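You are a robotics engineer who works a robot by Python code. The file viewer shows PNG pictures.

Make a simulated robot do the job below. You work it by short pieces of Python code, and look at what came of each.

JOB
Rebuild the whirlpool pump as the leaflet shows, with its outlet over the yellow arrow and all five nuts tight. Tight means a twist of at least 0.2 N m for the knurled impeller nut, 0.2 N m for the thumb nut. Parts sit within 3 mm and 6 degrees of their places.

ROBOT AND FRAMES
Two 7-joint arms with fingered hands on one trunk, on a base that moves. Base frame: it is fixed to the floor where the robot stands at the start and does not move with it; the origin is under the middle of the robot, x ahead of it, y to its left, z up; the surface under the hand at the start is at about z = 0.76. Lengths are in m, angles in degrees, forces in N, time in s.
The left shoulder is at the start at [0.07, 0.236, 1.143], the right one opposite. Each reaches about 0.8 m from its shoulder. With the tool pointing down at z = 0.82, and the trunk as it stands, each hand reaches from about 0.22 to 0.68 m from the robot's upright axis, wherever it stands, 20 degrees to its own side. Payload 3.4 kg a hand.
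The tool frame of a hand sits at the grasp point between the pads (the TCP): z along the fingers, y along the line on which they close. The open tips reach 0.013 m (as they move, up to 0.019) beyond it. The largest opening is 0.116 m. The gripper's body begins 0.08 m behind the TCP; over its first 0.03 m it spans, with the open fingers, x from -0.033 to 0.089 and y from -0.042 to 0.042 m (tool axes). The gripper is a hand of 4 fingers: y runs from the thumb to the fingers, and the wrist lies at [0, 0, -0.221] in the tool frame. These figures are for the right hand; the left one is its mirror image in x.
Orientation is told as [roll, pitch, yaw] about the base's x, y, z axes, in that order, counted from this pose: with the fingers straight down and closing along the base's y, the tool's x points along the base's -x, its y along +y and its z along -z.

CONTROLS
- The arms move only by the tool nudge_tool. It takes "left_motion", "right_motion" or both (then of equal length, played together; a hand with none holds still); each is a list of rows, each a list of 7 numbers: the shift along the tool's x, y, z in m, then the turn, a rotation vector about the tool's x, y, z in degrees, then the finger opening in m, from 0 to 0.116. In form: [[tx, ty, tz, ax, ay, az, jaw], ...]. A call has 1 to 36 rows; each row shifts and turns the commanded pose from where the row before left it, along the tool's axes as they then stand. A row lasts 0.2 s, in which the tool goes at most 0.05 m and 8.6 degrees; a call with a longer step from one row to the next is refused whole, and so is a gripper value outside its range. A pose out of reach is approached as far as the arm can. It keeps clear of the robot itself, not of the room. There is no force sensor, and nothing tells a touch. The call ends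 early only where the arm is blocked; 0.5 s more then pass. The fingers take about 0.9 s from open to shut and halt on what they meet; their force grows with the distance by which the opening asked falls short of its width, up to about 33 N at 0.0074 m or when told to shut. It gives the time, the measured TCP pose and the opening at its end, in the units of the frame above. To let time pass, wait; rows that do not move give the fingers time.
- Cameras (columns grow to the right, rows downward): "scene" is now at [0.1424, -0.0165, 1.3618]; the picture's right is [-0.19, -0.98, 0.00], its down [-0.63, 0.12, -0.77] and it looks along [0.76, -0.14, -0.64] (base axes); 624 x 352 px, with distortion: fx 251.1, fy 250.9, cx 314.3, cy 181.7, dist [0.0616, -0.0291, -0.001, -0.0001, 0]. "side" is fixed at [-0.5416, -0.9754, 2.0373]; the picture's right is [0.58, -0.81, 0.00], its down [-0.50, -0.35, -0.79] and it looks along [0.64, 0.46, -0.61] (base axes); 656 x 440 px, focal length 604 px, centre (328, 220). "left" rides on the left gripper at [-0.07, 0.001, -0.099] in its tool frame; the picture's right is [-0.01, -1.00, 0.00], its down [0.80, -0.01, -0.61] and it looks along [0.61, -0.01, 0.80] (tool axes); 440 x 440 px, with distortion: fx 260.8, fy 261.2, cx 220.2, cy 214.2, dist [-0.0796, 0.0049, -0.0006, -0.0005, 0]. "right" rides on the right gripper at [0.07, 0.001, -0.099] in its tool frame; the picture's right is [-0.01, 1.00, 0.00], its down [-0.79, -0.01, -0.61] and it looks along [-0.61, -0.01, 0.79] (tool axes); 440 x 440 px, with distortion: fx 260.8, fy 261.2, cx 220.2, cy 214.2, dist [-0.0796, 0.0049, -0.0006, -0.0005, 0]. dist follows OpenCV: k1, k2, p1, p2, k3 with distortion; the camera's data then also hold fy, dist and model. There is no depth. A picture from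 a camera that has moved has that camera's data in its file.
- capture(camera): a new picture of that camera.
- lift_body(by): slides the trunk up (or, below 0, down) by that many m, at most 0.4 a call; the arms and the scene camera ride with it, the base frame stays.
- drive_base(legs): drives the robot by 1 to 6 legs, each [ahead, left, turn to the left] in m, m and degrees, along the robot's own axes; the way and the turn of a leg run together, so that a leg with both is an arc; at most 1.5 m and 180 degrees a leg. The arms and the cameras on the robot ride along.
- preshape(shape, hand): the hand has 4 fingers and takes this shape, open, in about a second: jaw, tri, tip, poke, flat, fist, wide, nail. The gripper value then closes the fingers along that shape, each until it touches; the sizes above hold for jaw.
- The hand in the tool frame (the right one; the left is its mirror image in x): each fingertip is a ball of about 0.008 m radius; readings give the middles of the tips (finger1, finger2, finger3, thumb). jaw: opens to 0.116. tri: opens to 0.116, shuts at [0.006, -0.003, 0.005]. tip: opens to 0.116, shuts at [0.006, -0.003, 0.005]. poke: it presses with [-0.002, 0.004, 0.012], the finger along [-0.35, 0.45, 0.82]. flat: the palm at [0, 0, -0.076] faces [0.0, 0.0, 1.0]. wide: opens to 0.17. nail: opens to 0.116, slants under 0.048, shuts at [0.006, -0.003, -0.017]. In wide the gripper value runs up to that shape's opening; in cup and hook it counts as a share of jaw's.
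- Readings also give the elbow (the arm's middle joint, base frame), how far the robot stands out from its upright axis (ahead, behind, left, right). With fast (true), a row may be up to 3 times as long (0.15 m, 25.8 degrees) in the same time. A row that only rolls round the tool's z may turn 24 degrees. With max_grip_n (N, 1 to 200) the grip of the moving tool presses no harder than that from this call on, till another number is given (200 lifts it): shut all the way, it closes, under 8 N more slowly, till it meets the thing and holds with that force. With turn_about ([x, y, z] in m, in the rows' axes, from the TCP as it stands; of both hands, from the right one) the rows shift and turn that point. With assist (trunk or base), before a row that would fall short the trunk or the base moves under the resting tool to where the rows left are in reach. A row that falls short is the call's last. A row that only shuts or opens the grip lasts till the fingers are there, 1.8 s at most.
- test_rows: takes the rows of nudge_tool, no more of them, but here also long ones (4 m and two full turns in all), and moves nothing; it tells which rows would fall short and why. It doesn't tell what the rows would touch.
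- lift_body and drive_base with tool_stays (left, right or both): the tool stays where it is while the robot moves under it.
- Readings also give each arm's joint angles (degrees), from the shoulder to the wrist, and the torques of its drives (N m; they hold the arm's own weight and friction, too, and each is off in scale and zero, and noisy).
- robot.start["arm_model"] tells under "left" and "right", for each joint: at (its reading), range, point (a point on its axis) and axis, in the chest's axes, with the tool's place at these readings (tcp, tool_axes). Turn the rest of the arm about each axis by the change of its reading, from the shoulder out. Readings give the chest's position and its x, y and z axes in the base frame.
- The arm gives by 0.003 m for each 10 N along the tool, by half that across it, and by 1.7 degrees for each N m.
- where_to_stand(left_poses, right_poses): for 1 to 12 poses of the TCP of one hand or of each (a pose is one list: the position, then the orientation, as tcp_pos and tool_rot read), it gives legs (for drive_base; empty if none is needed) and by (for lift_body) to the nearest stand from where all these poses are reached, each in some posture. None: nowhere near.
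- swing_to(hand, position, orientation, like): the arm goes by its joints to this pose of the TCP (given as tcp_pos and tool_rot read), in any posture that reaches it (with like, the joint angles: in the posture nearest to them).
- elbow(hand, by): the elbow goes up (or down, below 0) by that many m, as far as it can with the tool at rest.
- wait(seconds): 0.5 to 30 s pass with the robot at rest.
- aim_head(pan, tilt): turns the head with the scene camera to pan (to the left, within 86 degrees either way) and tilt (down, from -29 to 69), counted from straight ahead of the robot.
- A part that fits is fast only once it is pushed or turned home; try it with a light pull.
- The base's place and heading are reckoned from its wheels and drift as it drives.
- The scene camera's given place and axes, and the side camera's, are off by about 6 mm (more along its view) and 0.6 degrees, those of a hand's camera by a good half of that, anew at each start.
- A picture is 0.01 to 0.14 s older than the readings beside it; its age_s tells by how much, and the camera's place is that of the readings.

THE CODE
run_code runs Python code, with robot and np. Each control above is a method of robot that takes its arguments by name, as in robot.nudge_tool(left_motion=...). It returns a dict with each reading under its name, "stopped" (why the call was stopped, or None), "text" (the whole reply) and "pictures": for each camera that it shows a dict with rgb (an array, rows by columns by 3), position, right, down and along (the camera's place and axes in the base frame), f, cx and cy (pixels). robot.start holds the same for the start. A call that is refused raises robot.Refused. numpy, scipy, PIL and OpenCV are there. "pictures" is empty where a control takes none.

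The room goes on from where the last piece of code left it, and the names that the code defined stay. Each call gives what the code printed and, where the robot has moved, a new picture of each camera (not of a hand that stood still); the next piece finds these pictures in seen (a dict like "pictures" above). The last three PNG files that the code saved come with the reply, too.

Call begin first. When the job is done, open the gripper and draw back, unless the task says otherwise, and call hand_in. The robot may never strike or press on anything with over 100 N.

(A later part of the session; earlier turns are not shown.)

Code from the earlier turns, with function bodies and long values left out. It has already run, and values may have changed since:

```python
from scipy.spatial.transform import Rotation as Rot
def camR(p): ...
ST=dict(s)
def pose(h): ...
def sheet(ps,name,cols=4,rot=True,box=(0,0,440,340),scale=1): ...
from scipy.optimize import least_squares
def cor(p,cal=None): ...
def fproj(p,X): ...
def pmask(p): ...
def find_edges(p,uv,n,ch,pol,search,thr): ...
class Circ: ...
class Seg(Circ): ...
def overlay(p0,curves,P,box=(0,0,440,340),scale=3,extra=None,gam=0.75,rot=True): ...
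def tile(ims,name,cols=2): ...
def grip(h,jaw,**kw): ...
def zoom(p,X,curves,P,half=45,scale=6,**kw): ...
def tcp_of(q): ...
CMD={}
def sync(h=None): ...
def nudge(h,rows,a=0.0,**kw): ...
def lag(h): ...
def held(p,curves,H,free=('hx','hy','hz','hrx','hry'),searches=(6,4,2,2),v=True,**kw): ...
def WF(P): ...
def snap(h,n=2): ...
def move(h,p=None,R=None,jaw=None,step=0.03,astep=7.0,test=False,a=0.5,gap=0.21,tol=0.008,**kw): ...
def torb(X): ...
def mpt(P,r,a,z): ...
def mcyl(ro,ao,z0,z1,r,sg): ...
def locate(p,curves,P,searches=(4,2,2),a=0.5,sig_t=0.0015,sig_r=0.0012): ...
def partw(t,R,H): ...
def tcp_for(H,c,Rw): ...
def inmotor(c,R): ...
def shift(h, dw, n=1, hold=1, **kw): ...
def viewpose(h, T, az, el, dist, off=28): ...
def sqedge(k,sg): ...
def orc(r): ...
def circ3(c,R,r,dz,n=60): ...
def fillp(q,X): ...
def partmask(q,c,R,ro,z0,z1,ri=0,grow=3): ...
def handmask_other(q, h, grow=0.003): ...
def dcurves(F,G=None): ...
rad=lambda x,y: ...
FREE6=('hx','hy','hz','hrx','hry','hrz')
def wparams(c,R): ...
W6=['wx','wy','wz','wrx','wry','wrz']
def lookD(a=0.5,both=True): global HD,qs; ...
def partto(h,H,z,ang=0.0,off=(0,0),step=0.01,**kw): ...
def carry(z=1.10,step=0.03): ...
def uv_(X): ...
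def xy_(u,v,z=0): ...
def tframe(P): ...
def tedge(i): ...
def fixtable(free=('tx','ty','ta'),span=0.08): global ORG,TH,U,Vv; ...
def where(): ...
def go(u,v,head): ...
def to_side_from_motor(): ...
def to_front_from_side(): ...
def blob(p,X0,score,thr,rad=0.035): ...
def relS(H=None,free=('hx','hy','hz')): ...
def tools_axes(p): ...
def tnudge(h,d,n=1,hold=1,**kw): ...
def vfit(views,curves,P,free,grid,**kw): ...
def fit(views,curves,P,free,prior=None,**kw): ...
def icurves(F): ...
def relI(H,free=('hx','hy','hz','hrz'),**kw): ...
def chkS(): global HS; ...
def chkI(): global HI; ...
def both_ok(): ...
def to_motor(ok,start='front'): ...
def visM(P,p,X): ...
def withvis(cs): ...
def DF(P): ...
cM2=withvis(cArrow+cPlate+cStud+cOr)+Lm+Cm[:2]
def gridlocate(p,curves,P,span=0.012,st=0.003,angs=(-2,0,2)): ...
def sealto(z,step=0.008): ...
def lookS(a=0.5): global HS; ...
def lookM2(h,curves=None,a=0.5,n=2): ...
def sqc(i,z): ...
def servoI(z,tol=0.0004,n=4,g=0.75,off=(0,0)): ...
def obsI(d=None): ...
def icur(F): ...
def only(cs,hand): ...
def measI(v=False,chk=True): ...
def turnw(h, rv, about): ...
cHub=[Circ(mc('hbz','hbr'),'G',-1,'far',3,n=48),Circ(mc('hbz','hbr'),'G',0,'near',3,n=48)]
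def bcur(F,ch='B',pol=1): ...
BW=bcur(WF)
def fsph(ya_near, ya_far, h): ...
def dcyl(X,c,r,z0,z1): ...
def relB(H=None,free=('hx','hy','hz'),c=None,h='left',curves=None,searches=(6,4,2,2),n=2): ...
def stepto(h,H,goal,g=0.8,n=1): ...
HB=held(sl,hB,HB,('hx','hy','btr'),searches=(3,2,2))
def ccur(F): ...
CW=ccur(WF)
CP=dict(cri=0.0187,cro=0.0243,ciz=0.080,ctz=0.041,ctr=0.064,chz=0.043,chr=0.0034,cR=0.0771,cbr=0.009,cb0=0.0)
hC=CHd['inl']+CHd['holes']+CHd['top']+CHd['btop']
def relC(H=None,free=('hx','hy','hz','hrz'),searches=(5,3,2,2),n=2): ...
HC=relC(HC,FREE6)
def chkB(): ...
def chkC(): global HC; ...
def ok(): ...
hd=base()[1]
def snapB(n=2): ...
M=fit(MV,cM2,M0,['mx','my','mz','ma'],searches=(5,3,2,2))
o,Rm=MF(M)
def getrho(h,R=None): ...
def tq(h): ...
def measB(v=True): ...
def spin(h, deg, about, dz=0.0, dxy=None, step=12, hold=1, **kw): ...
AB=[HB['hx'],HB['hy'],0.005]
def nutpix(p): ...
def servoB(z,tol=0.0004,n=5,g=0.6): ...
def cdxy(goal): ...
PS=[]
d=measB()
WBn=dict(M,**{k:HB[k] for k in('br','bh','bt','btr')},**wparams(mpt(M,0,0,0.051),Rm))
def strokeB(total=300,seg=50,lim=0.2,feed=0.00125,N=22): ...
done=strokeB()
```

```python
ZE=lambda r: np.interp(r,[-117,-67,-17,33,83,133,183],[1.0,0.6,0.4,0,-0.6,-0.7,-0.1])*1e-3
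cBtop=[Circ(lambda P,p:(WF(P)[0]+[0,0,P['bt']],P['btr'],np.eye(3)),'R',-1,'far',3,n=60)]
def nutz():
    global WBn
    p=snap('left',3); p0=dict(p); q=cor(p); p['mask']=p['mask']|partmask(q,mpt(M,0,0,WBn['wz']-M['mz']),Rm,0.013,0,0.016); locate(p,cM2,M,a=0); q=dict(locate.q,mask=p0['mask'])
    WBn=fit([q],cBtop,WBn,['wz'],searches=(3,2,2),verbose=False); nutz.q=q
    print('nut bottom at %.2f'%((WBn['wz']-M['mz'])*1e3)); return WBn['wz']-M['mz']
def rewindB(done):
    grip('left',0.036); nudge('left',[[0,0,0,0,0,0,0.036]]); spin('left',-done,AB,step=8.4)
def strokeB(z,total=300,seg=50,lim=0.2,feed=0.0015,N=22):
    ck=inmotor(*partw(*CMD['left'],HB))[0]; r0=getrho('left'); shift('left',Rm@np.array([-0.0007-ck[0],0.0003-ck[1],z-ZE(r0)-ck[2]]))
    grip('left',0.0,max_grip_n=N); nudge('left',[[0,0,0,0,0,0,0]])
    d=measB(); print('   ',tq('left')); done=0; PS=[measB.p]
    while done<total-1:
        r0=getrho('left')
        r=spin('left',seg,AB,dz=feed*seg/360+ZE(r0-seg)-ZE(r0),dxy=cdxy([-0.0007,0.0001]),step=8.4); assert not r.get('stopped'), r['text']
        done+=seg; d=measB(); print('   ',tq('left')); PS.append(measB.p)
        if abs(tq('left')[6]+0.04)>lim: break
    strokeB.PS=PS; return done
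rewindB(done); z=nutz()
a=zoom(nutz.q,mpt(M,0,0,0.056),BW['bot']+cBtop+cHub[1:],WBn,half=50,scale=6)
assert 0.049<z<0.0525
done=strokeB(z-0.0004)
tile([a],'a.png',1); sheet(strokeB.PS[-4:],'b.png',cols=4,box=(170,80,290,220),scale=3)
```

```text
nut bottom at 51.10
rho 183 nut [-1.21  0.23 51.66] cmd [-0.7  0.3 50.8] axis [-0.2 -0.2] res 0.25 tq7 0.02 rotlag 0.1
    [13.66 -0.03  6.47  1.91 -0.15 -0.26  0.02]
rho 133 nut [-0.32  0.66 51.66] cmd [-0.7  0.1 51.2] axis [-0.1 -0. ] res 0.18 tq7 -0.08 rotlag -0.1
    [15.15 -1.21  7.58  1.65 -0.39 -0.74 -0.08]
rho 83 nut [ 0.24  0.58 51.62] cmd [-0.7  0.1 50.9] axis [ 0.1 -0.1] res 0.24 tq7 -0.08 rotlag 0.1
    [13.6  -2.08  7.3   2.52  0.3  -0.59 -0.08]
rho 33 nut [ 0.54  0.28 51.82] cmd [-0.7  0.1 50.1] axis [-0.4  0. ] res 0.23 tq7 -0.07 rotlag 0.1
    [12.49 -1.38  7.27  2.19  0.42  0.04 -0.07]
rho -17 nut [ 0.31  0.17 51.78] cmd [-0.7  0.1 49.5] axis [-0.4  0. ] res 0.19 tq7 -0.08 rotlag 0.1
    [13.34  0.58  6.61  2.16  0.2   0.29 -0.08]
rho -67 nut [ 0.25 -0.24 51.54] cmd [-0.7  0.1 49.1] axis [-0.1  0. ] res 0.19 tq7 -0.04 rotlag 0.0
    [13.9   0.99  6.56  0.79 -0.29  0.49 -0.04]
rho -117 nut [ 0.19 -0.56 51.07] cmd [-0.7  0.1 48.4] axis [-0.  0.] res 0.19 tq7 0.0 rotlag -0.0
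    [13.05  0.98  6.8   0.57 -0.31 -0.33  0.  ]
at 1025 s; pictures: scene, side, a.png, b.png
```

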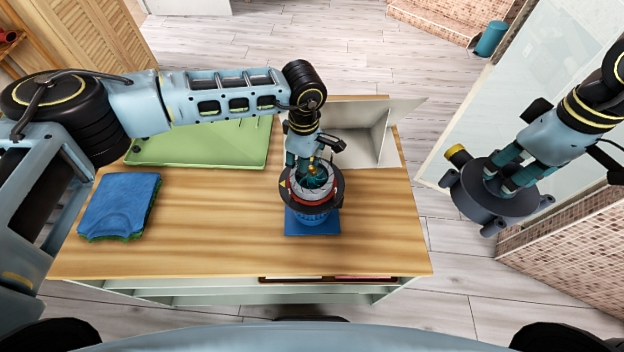

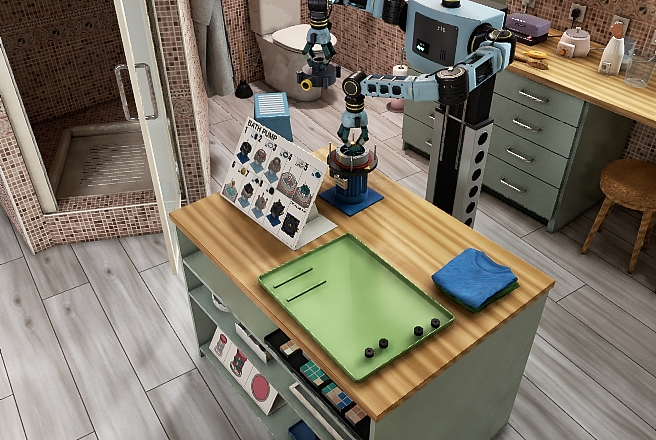

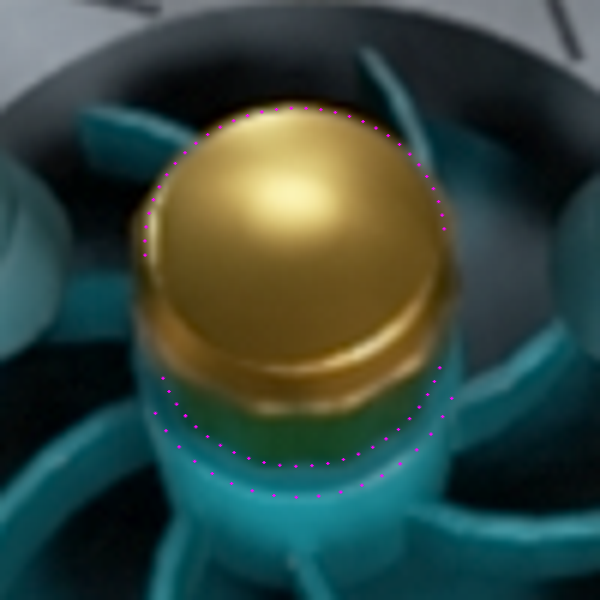

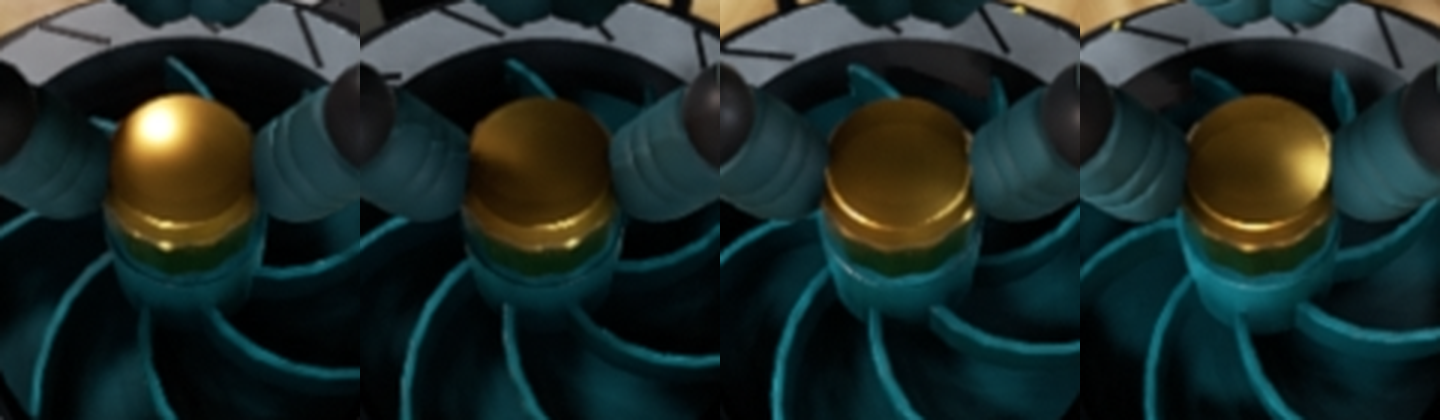

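```python
q_prev=nutz.q; W_prev=dict(WBn)
rewindB(done); z=nutz(); d=measB(); print(lag('left'),ST['chest position'])
tile([zoom(q_prev,mpt(M,0,0,0.056),BW['bot']+cBtop+cHub[1:],W_prev,half=50,scale=6),zoom(nutz.q,mpt(M,0,0,0.056),BW['bot']+cBtop+cHub[1:],WBn,half=50,scale=6)],'a.png',2)
```

```text
nut bottom at 50.06
rho 183 nut [ 0.46 -0.18 51.24] cmd [-0.7  0.1 48.4] axis [ 0.1 -0.3] res 0.23 tq7 -0.07 rotlag 0.2
(array([-1. , -0.1,  4.6]), array([-0.31, -0.05,  0.2 ])) [1.3721, -0.106, 1.2912]
at 1037 s; pictures: scene, left, side, a.png
```

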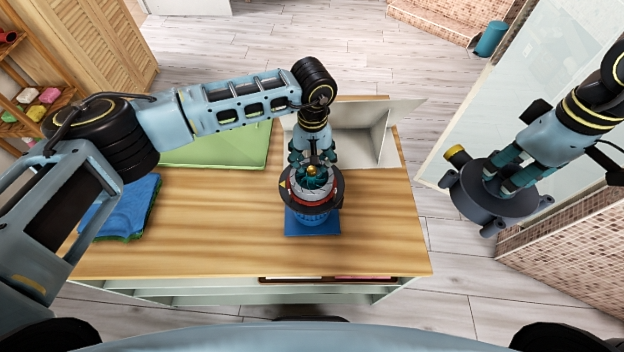

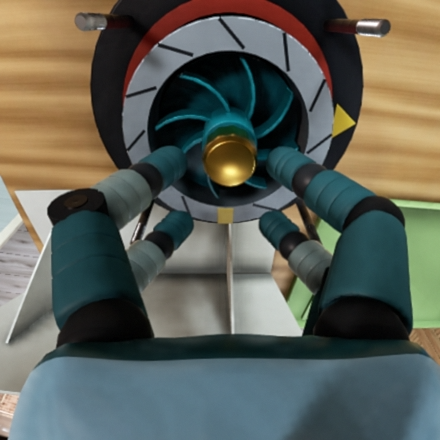

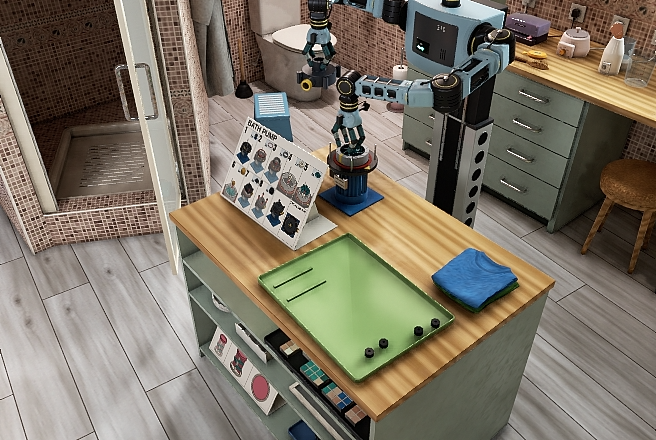

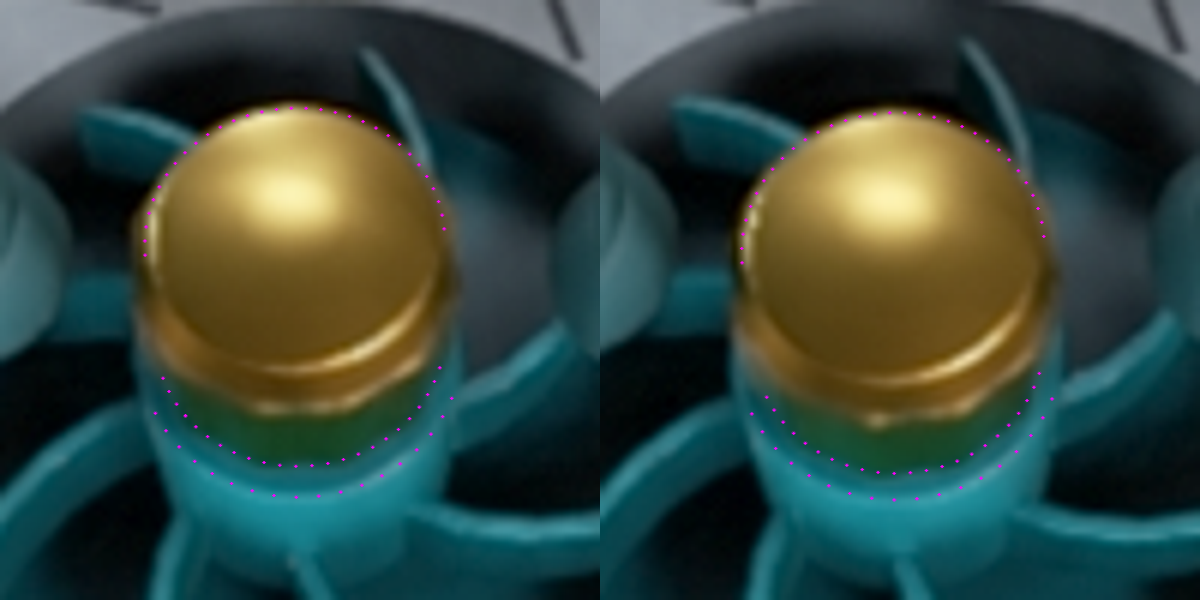

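```python
def resync(h,q): 
    t,R=tcp_of(q); CMD[h]=(t,CMD[h][1])
def alignB(z):
    for i in range(2):
        d=measB(v=False); e=np.array([0,0,z])-d
        if np.linalg.norm(e)<0.0007: break
        shift('left',Rm@(e*[0.7,0.7,0.9]))
    else: d=measB(v=False)
    return d
def strokeB(z,total=300,seg=50,lim=0.2,feed=0.00125,N=22):
    d=alignB(z)
    grip('left',0.0,max_grip_n=N); nudge('left',[[0,0,0,0,0,0,0]])
    d=measB(); print('   ',tq('left')); done=0; PS=[measB.p]
    while done<total-1:
        r0=getrho('left'); f=np.clip((tq('left')[0]-12.7)*0.0003,-0.0006,0.0006)
        r=spin('left',seg,AB,dz=feed*seg/360+f,dxy=(Rm@(-0.5*d*[1,1,0]))[:2],step=8.4); assert not r.get('stopped'), r['text']
        done+=seg; d=measB(); print('   ',tq('left'),ST['chest position'][2]); PS.append(measB.p)
        if abs(tq('left')[6]+0.04)>lim: break
    strokeB.PS=PS; return done
resync('left',measB.q)
done=strokeB(z-0.0002)
sheet(strokeB.PS[-4:],'b.png',cols=4,box=(170,80,290,220),scale=3)
```

```text
rho 183 nut [ 0.18 -0.03 49.04] cmd [ 0.2 -0.1 50. ] axis [ 0.1 -0.3] res 0.23 tq7 0.01 rotlag 0.0
    [12.8  -1.34  5.92  2.25  0.29 -0.08  0.01]
rho 133 nut [-0.14  0.44 48.38] cmd [ 0.1 -0.1 49.7] axis [ 0.1 -0.4] res 0.19 tq7 0.0 rotlag 0.1
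    [11.08 -0.62  4.76  1.73  0.2   0.26  0.  ] 1.2906
rho 83 nut [ 0.12  0.22 48.43] cmd [ 0.2 -0.3 50.1] axis [-0.1  0.1] res 0.24 tq7 -0.01 rotlag 0.1
    [12.04  0.29  5.38  1.87  0.28  0.62 -0.01] 1.2906
rho 33 nut [ 0.03  0.14 48.64] cmd [ 0.1 -0.4 50.1] axis [-0.1  0.1] res 0.22 tq7 0.02 rotlag -0.2
    [12.79  1.24  5.97  1.13 -0.08  0.87  0.02] 1.2914
rho -17 nut [-0.45  0.27 48.55] cmd [ 0.1 -0.5 49.9] axis [-0.3  0. ] res 0.2 tq7 -0.07 rotlag 0.0
    [12.36  0.31  5.96  1.91  0.34  0.54 -0.07] 1.2914
rho -67 nut [-0.26  0.52 48.39] cmd [ 0.3 -0.6 49.8] axis [ 0.1 -0.2] res 0.19 tq7 -0.05 rotlag -0.3
    [13.67  1.83  5.9   0.37 -0.47  0.79 -0.05] 1.2914
rho -117 nut [ 0.13  0.52 47.97] cmd [ 0.4 -0.9 49.3] axis [ 0.3 -0.1] res 0.17 tq7 -0.08 rotlag -0.1
    [13.11  1.77  5.63  0.63 -0.23  0.41 -0.08] 1.2908
at 1052 s; pictures: scene, left, side, b.png
```

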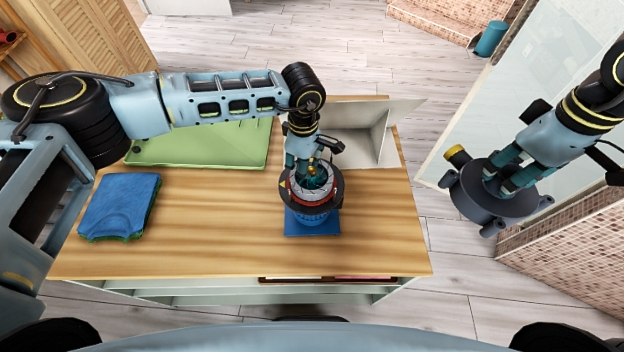

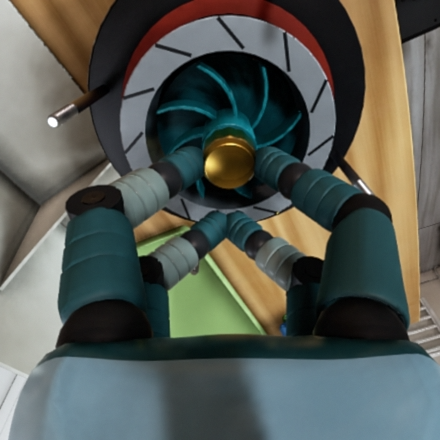

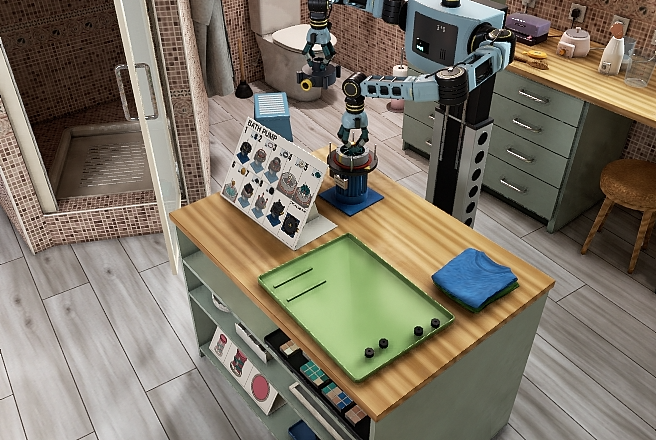

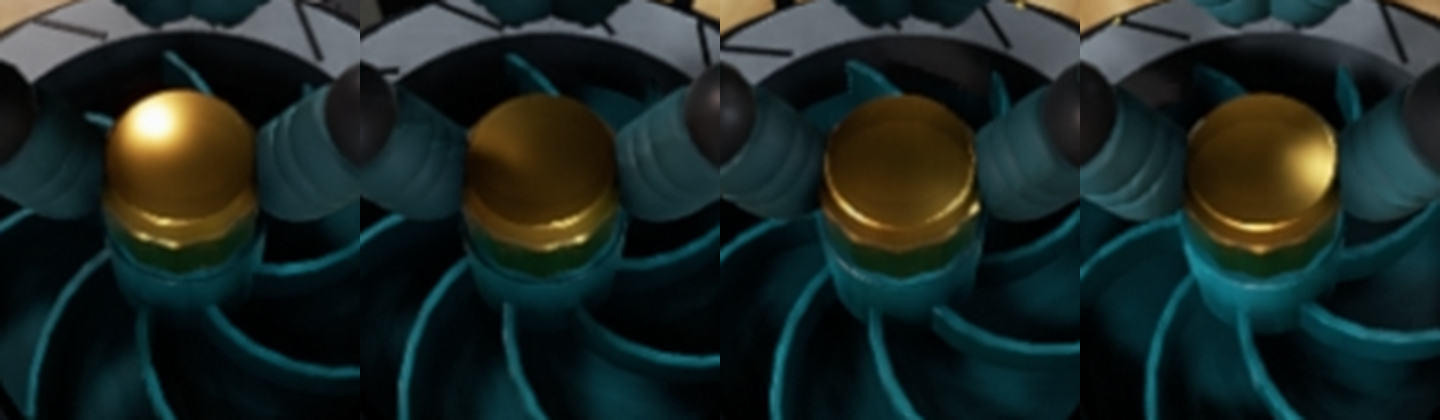

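```python
rewindB(done); z=nutz()
done=strokeB(z+0.0002,seg=25,lim=0.14,N=33)
sheet(strokeB.PS[-4:],'b.png',cols=4,box=(170,80,290,220),scale=3)
```

```text
nut bottom at 49.01
rho 183 nut [-0.67  0.   48.26] cmd [ 1.  -1.1 48.8] axis [-0.1  0.1] res 0.24 tq7 0.01 rotlag 0.2
    [13.12  0.1   6.14  1.91 -0.18 -0.31  0.01]
rho 158 nut [-0.29  0.45 48.04] cmd [ 1.4 -1.1 48.6] axis [ 0.1 -0.1] res 0.21 tq7 -0.02 rotlag 0.2
    [14.41 -0.46  7.36  1.78 -0.23 -0.57 -0.02] 1.2881
rho 133 nut [ 0.02  0.64 47.45] cmd [ 1.5 -1.3 48. ] axis [ 0.1 -0.1] res 0.19 tq7 -0.09 rotlag 0.2
    [12.99 -0.63  5.87  1.15 -0.49 -0.65 -0.09] 1.2893
rho 108 nut [ 0.59  0.49 47.6 ] cmd [ 1.5 -1.6 47.8] axis [ 0. -0.] res 0.22 tq7 -0.17 rotlag 0.3
    [14.56 -0.1   7.17  0.65 -0.98 -1.19 -0.17] 1.2893
rho 83 nut [ 0.58  0.4  47.07] cmd [ 1.2 -1.8 47.2] axis [ 0.  -0.1] res 0.25 tq7 -0.11 rotlag 0.2
    [11.84  0.53  5.22  0.7  -0.55 -0.27 -0.11] 1.2893
rho 58 nut [ 0.33  0.07 47.32] cmd [ 0.9 -2.  47.4] axis [-0.3 -0.4] res 0.25 tq7 -0.04 rotlag 0.3
    [11.51 -1.66  5.48  2.03  0.28 -0.48 -0.04] 1.2881
rho 33 nut [ 0.52 -0.02 47.4 ] cmd [ 0.8 -2.1 47.6] axis [-0.3 -0.3] res 0.21 tq7 -0.05 rotlag 0.2
    [12.25  1.01  6.14  1.44 -0.25  0.07 -0.05] 1.2893
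rho 8 nut [ 0.26 -0.28 47.25] cmd [ 0.5 -2.1 47.7] axis [-0.2 -0.2] res 0.2 tq7 -0.09 rotlag 0.1
    [12.25 -1.68  6.63  1.79  0.17 -0.52 -0.09] 1.288
rho -17 nut [ 0.13 -0.26 47.47] cmd [ 0.4 -1.9 47.7] axis [-0.3 -0. ] res 0.18 tq7 -0.07 rotlag 0.3
    [12.93 -0.85  7.09  1.18 -0.01 -0.26 -0.07] 1.2879
rho -42 nut [ 0.1  -0.46 47.17] cmd [ 0.3 -1.8 47.6] axis [-0.3 -0.1] res 0.2 tq7 -0.06 rotlag 0.1
    [12.76  0.24  6.48  1.25 -0.19 -0.3  -0.06] 1.288
rho -67 nut [ 0.01 -0.26 47.03] cmd [ 0.3 -1.6 47.5] axis [-0.   0.1] res 0.2 tq7 -0.12 rotlag 0.4
    [12.45  1.6   5.69  1.32 -0.16  0.43 -0.12] 1.289
rho -91 nut [ 0.13 -0.26 46.9 ] cmd [ 0.3 -1.4 47.5] axis [ 0.1 -0.1] res 0.17 tq7 -0.17 rotlag 0.6
    [13.4   0.47  6.12  0.58 -0.48 -0.06 -0.17] 1.2903
rho -116 nut [ 0.24 -0.   46.79] cmd [ 0.2 -1.3 47.2] axis [0.2 0.2] res 0.18 tq7 -0.31 rotlag 0.8
    [13.34  0.14  5.88  1.05 -0.26 -0.08 -0.31] 1.2903
at 1085 s; pictures: scene, side, b.png
```

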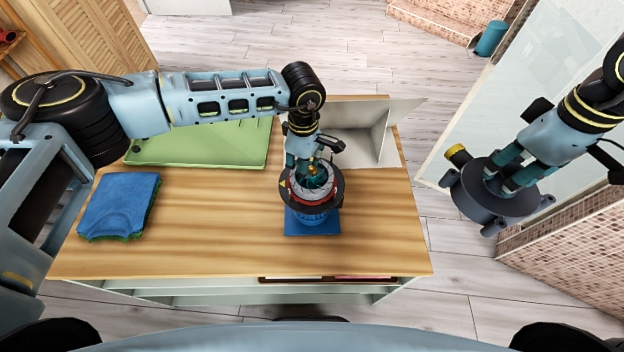

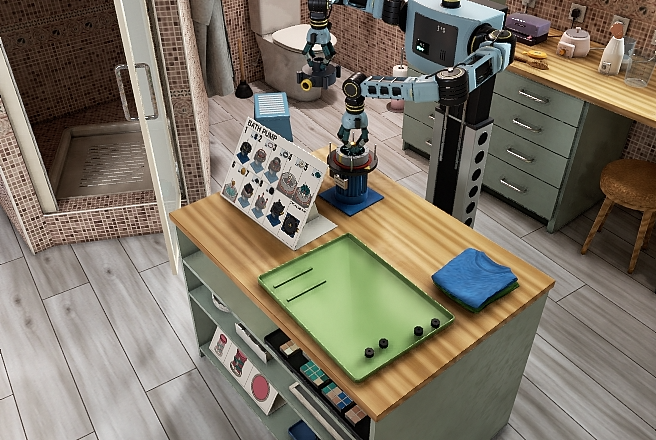

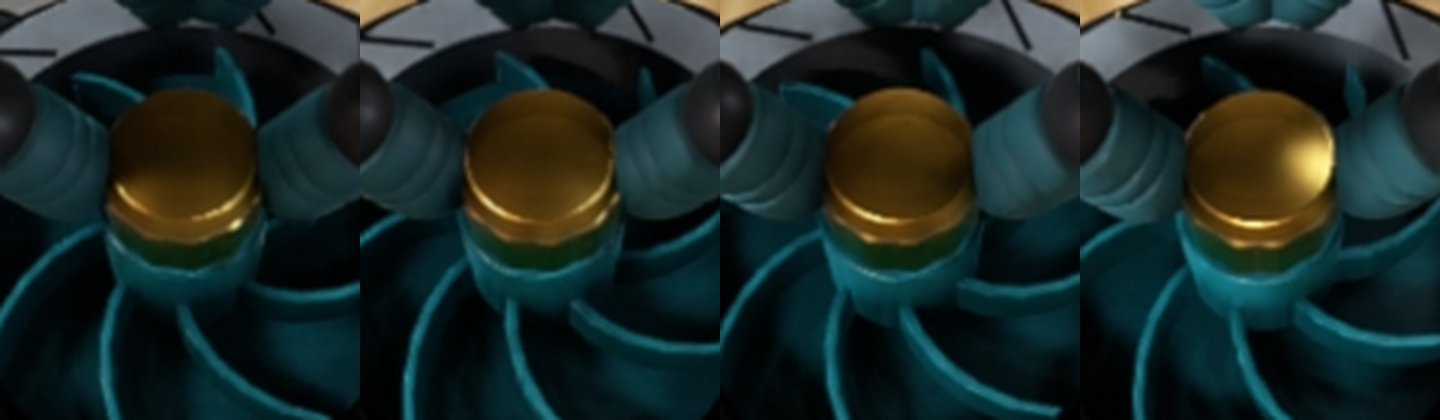

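```python
PS=[measB.p]
for i in range(3):
    r=spin('left',8,AB,step=4); assert not r.get('stopped'), r['text']
    d=measB(); print('   ',tq('left'),ST['left_joint angles'][6]); PS.append(measB.p); done+=8
    if abs(tq('left')[6]+0.04)>0.42: break
sheet(PS[-4:],'b.png',cols=4,box=(185,100,275,200),scale=4)
```

```text
rho -124 nut [ 0.17 -0.27 46.83] cmd [ 0.2 -1.3 47.2] axis [ 0.3 -0.1] res 0.19 tq7 -0.36 rotlag 0.8
    [13.19 -0.17  6.2   1.41 -0.24 -0.37 -0.36] -146.9
rho -132 nut [ 0.11 -0.24 46.66] cmd [ 0.2 -1.3 47.2] axis [0.2 0.1] res 0.19 tq7 -0.4 rotlag 0.7
    [12.24 -0.56  5.41  1.26 -0.11 -0.21 -0.4 ] -155.4
rho -140 nut [-0.08 -0.33 46.66] cmd [ 0.2 -1.3 47.2] axis [ 0.1 -0. ] res 0.18 tq7 -0.48 rotlag 1.0
    [11.49  0.03  5.14  1.58  0.   -0.13 -0.48] -163.3
at 1089 s; pictures: scene, left, side, b.png
```

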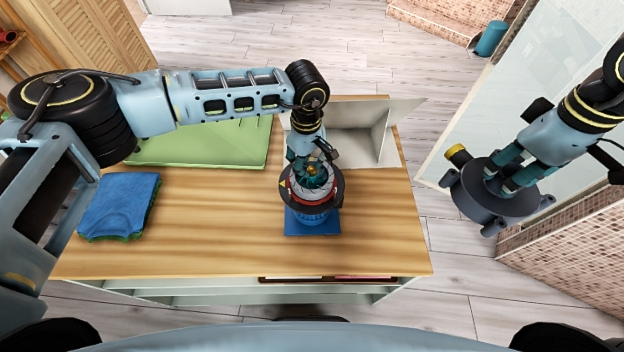

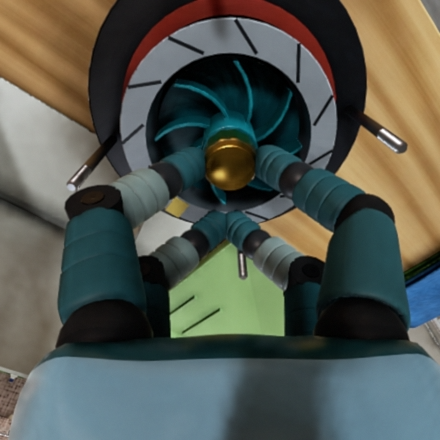

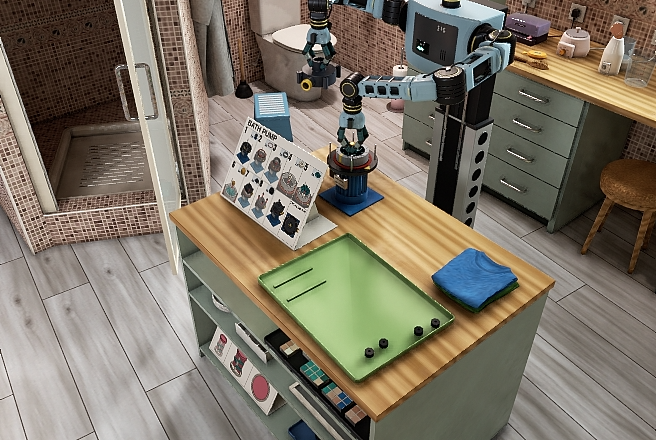

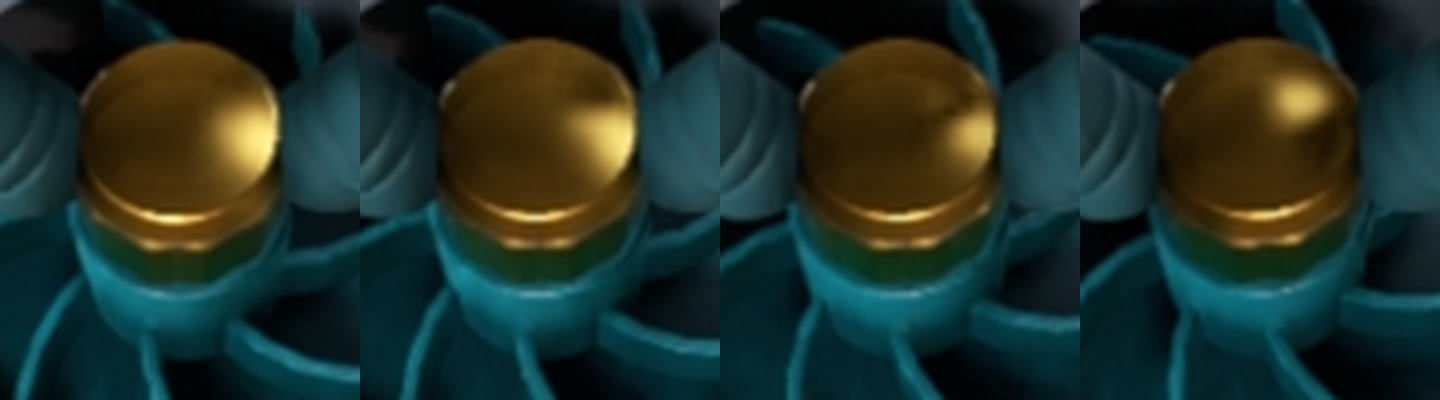

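```python
grip('left',0.036); nudge('left',[[0,0,0,0,0,0,0.036]]); print(tq('left'),lag('left')); z=nutz()
shift('left',[0,0,0.045],n=5); grip('left',0.116,max_grip_n=20)
spin('left',-200,[0,0,0],step=16); sync('left')
q=lookM2('left'); a=zoom(q,mpt(M,0,0,0.04),[],M,half=110,scale=3.2)
move('left',CMD['left'][0]+[0,0,0.03])
T=mpt(M,0,0,0.055); p,R=viewpose('left',T,hd-72,20,0.33); print(torb(p),move('left',p,R,test=True)); move('left',p,R)
q=lookM2('left',n=3)
tile([a,zoom(q,mpt(M,0,0,0.04),[],M,half=70,scale=5)],'a.png',2); chkC()
```

```text
[12.73  0.13  5.78  1.06  0.02 -0.1  -0.04] (array([ 0.5, -2.3, -1.5]), array([-0.18,  0.13,  0.1 ]))
nut bottom at 48.28
[0.4192 0.1759 1.059 ] every row is in reach gap 0.375
held mm [ 0.19  0.36 64.93] deg [0.35 0.41 0.26] res 0.25 127
at 1102 s; pictures: scene, left, side, a.png
```

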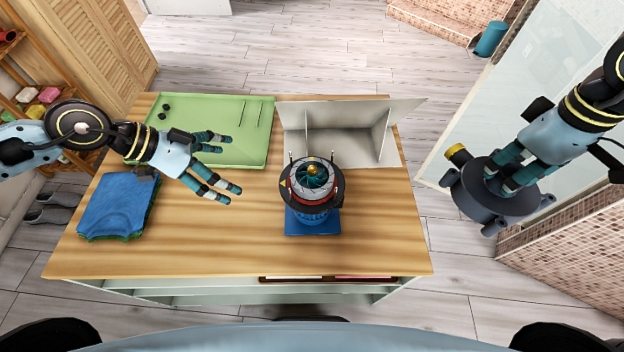

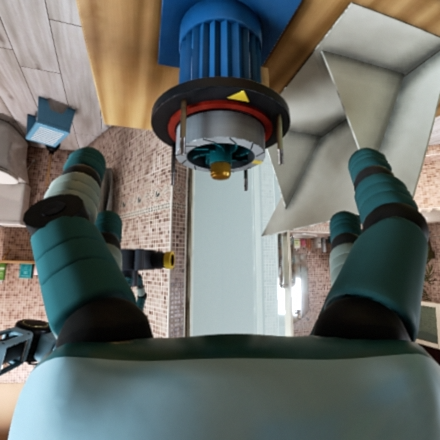

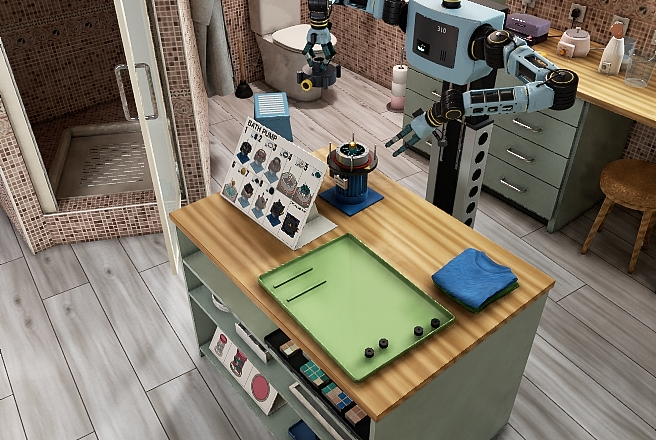

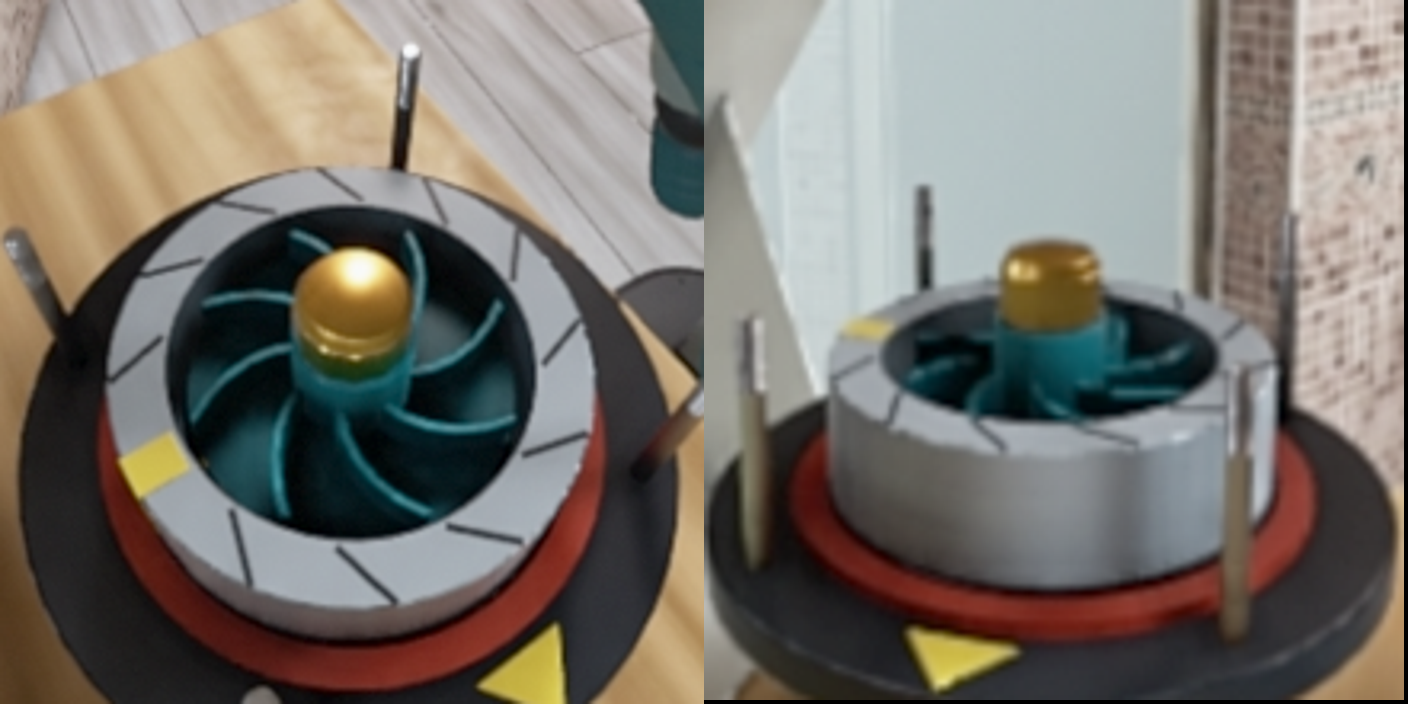

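```python
sync('right')
R90=Rm@Rot.from_euler('z',90,degrees=True).as_matrix()
t,R=tcp_for(HC,o+Rm@[0,0,0.13],R90); print(torb(t),getrho('right',R),move('right',t,R,test=True))
move('right',t,R,step=0.015,astep=4,gap=0.15)
partto('right',HC,0.075,90)
def covmask(q,c,Rw):
    m=partmask(q,c,Rw,0.0645,0,0.042,grow=2)|partmask(q,c,Rw,0.025,0.04,0.08,grow=2)
    for i in range(4):
        a=np.radians(45+90*i); u=Rw@[np.cos(a),np.sin(a),0]; m|=partmask(q,c+u*0.0772,Rw,0.009,0,0.043,grow=2)|partmask(q,c+u*0.066,Rw,0.005,0,0.043,grow=1)
    Ro=Rw@Rot.from_euler('y',90,degrees=True).as_matrix(); m|=partmask(q,c+Rw[:,2]*0.021,Ro,0.019,0.05,0.115,grow=2)
    return m
def lookC(h,c,Rw,curves=None,n=3):
    p=snap(h,n); q=cor(p); m0=pmask(p); p2=dict(p,mask=m0|covmask(q,c,Rw)); t,R=locate(p2,curves or cM2,M,a=0.0); return dict(locate.q,mask=m0),t,R,p2['mask']
HC=relC(HC,FREE6); c,Rw=partw(*pose('right'),HC)
qR,tR,RR,mR=lookC('right',c,Rw); print(locate.x,locate.m); c,Rw=partw(tR,RR,HC); print(inmotor(c,Rw))
qL,_,_,mL=lookC('left',c,Rw); print(locate.x,locate.m)
W=dict(M,**CP,**wparams(c,Rw))
tile([overlay(qR,cM2+CW['holes'],W,box=(50,0,390,200),scale=3)],'a.png',1)
tile([zoom(qL,mpt(M,0,0,0.06),cM2+CW['bcyl']+CW['bbot']+CW['bot'],W,half=85,scale=6)],'b.png',1)
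```

```text
[ 0.4736 -0.0004  1.1166] 92.26612831820927 every row is in reach gap 0.187
held mm [-0.1   0.15 64.89] deg [0.23 0.06 0.15] res 0.27 122
[-0.0007  0.0008  0.0006  0.      0.     -0.    ] 0.11898097886725022
(array([ 0.0018, -0.0018,  0.0748]), np.float64(0.4090497306044599), np.float64(89.6494153664401))
[-0.0013  0.0004  0.0019 -0.0067  0.0014 -0.0011] 0.23298202646443222
at 1111 s; pictures: scene, right, side, a.png, b.png
```

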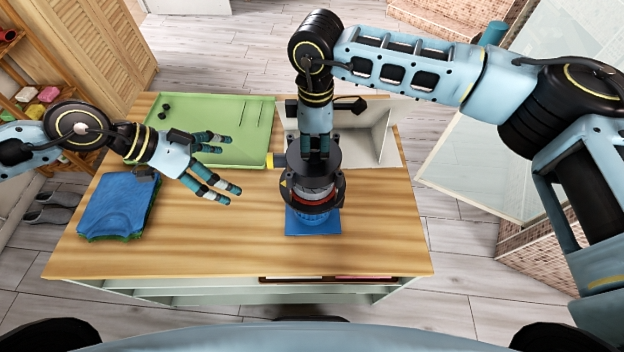

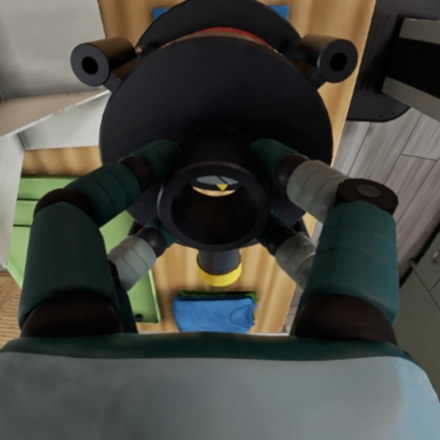

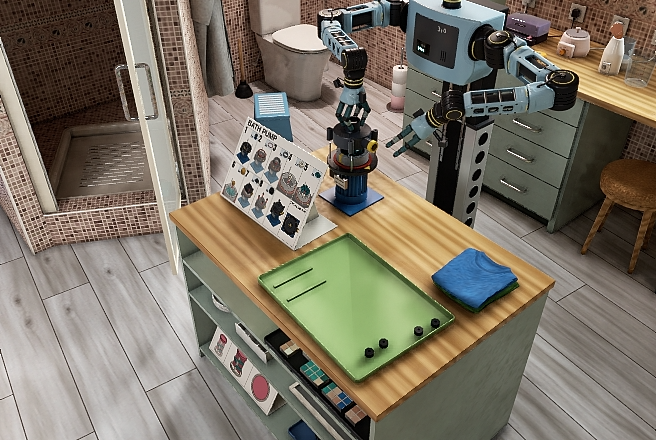

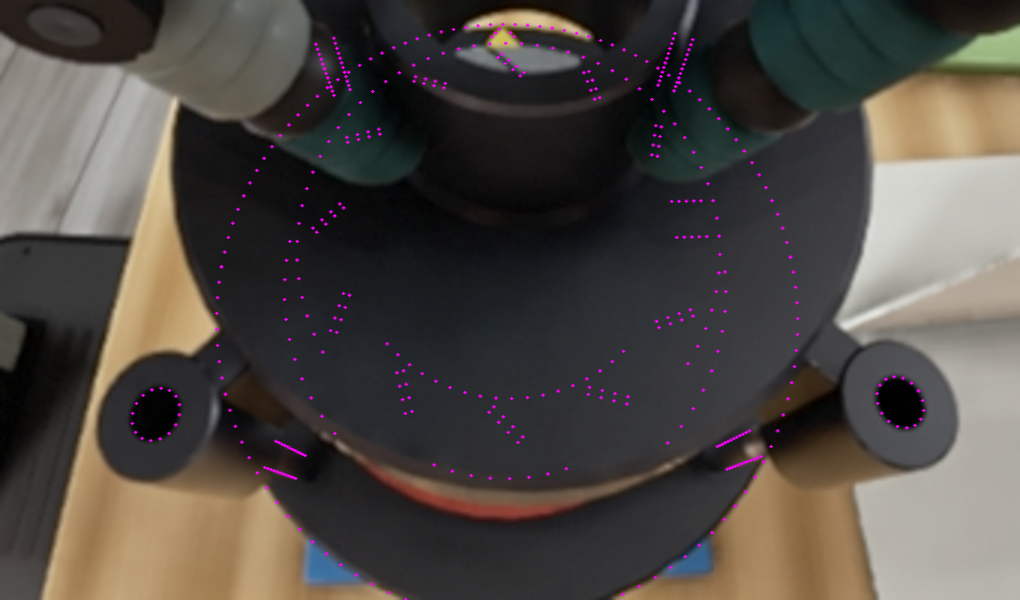

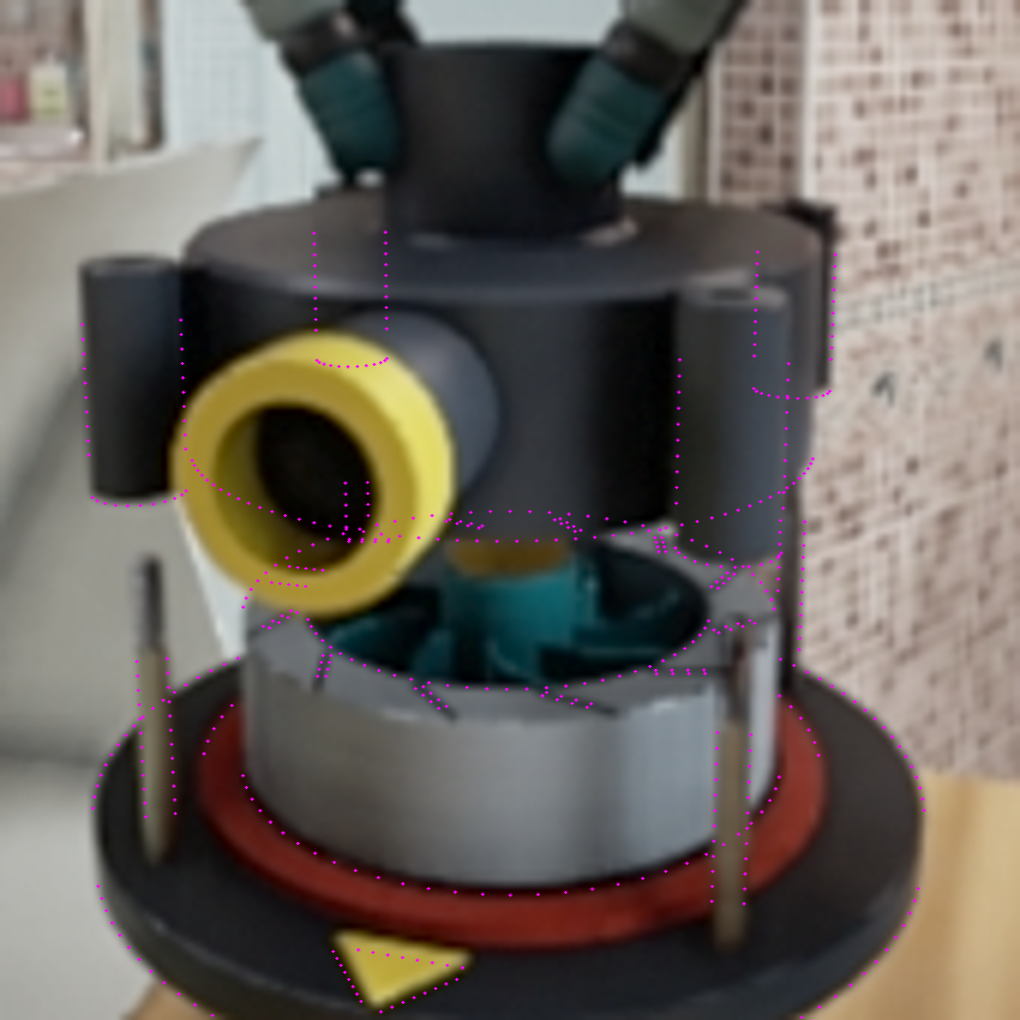

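```python
def bundle(items,P,free,prior={},searches=(3,2,2),sig_t=0.0015,sig_r=0.002,fs=0.3,v=True):
    # items: [(view, [(curves,mask),...])]; the cameras may move within their priors
    bases=[]
    for p0,_ in items:
        b=cor(p0); p0.setdefault('_ch',{}); b['_ch']=p0['_ch']; bases.append(b)
    def mk(b,x):
        R=camR(b); o_=b['position']; piv=o_+0.12*b['along']; q=dict(b); dR=Rot.from_rotvec(x[3:]).as_matrix()
        q['position']=piv+dR@(o_-piv)+x[:3]; q['right'],q['down'],q['along']=(dR@R).T; return q
    nf=len(free); x=np.r_[[P[k] for k in free],np.zeros(6*len(items))]
    sg=np.r_[[prior.get(k,(0,0.05 if k[-2:] in('rx','ry','rz') else 0.005))[1] for k in free],([sig_t]*3+[sig_r]*3)*len(items)]
    x0=x.copy()
    for i,k in enumerate(free):
        if k in prior: x0[i]=prior[k][0]
    mkP=lambda x: dict(P,**dict(zip(free,x[:nf])))
    for se in searches:
        Q=mkP(x); obs=[]
        for j,(p0,groups) in enumerate(items):
            q=mk(bases[j],x[nf+6*j:nf+6*j+6])
            for curves,mask in groups:
                qq=dict(q,mask=mask)
                for cu in curves:
                    th,uv,n=cu.sample(Q,qq)
                    if len(th)==0: continue
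                    e,ok_=find_edges(qq,uv,n,cu.ch,cu.pol,se,cu.thr)
                    if ok_.sum()>=2: obs.append((j,cu,th[ok_],e[ok_],n[ok_]))
        def res(x):
            Q=mkP(x); qs=[mk(bases[j],x[nf+6*j:nf+6*j+6]) for j in range(len(items))]
            return np.concatenate([cu.w*((fproj(qs[j],cu.pts(Q,qs[j],th)[0])-e)*n).sum(1) for j,cu,th,e,n in obs]+[(x-x0)/sg*fs])
        s=least_squares(res,x,loss='cauchy',f_scale=fs,x_scale=sg); x=s.x
    bundle.q=[mk(bases[j],x[nf+6*j:nf+6*j+6]) for j in range(len(items))]; bundle.obs=obs; bundle.x=x
    r=res(x)[:-len(x)]; C=np.linalg.inv(s.jac.T@s.jac)*0.35**2; bundle.sd=np.sqrt(np.diag(C))[:nf]; bundle.m=np.median(np.abs(r)); bundle.n=len(r)
    if v: print('n',len(r),'med %.2f'%bundle.m,'sd',np.round(bundle.sd*1e3,2))
    return mkP(x)
def bossoff(W):
    c,Rw=WF(W); out=[]
    for i in range(4):
        a=np.radians(45+90*i); X=c+Rw@[np.cos(a),np.sin(a),0]*0.0772; out.append(Rm.T@(X-mpt(M,0.0772,135+90*i,0)))
    return np.array(out)*1e3
# stud sides (smooth and threaded part) and the diffuser's outline for the side camera
M.update(sthr=0.0025,dro=0.0558)
cSt2=[Seg(mcyl('sR',45+90*i,0.044,0.058,'sthr',s),'rgb',0,thr=4,n=8) for i in range(4) for s in(1,-1)]
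cSt1=[Seg(mcyl('sR',45+90*i,0.008,0.040,'str',s),'rgb',0,thr=4,n=14) for i in range(4) for s in(1,-1)]
cML=[c_ for c_ in cM2[3:]]
def inlcyl(sg):
    def fn(P,p):
        c,R=WF(P); A=c+R[:,2]*0.07;B=c+R[:,2]*0.078; n=np.cross(R[:,2],A-p['position']); n*=sg/np.linalg.norm(n); return A+n*P['cro'],B+n*P['cro'],n
    return fn
def outmask(q,c,Rw):
    Ro=Rw@Rot.from_euler('y',90,degrees=True).as_matrix(); return partmask(q,c+Rw[:,2]*0.021,Ro,0.0205,0.05,0.118,grow=2)
def measC(v=True,pl=None):
    global HC
    pr=snap('right',3); HC=held(pr,hC,HC,FREE6,searches=(3,2),v=False); c,Rw=partw(*pose('right'),HC); pl=snap('left',3)
    qr,ql=cor(pr),cor(pl)
    # bosses 0 and 3 are the two next to the outlet (near the side camera)
    nearb=[CW['bcyl'][k] for k in (0,1,6,7)]+[CW['bbot'][k] for k in(0,3)]+CW['bot']+[CW['btop'][3]]
    items=[(pr,[(cM2,pr['mask']|covmask(qr,c,Rw)),(CW['inl']+CW['holes']+CW['top']+CW['btop'],pr['mask'])]),
           (pl,[(cML+cSt2[:4],pmask(pl)|covmask(ql,c,Rw)),(nearb,pmask(pl)|outmask(ql,c,Rw))])]
    W=dict(M,**CP,**wparams(c,Rw))
    W=bundle(items,W,W6,prior={k:(W[k],0.004) for k in('wrx','wry')},v=v)
    d,tl,an=inmotor(*WF(W)); ez=Rm.T@WF(W)[1][:,2]; bo=bossoff(W)
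    print('cover',np.round(d*1e3,2),'axis',np.round(np.degrees(ez[:2]),2),'ang %.2f'%an,'worst boss %.2f'%np.linalg.norm(bo[:,:2],axis=1).max(),'| hand',np.round([HC['hx']*1e3,HC['hy']*1e3,HC['hz']*1e3],1),np.round(np.degrees([HC['hrx'],HC['hry'],HC['hrz']]),1),'tq',tq('right')[[0,2,6]])
    measC.W=W; measC.nearb=nearb; return d,ez,an
d,ez,an=measC()
def showC():
    W=measC.W; tile([overlay(bundle.q[0],cM2+CW['holes'],W,box=(50,0,390,200),scale=3)],'a.png',1)
    tile([zoom(bundle.q[1],mpt(M,0,0,0.055),cML+cSt2[:4]+measC.nearb,W,half=85,scale=6)],'b.png',1)
showC()
```

```text
n 468 med 0.22 sd [0.17 0.31 0.33 3.85 2.29 2.28]
cover [ 2.11 -2.32 74.77] axis [ 0.29 -0.61] ang 89.62 worst boss 3.64 | hand [-0.1  0.2 64.9] [0.3 0.  0.2] tq [15.42  6.99 -0.25]
at 1111 s; pictures: a.png, b.png
```

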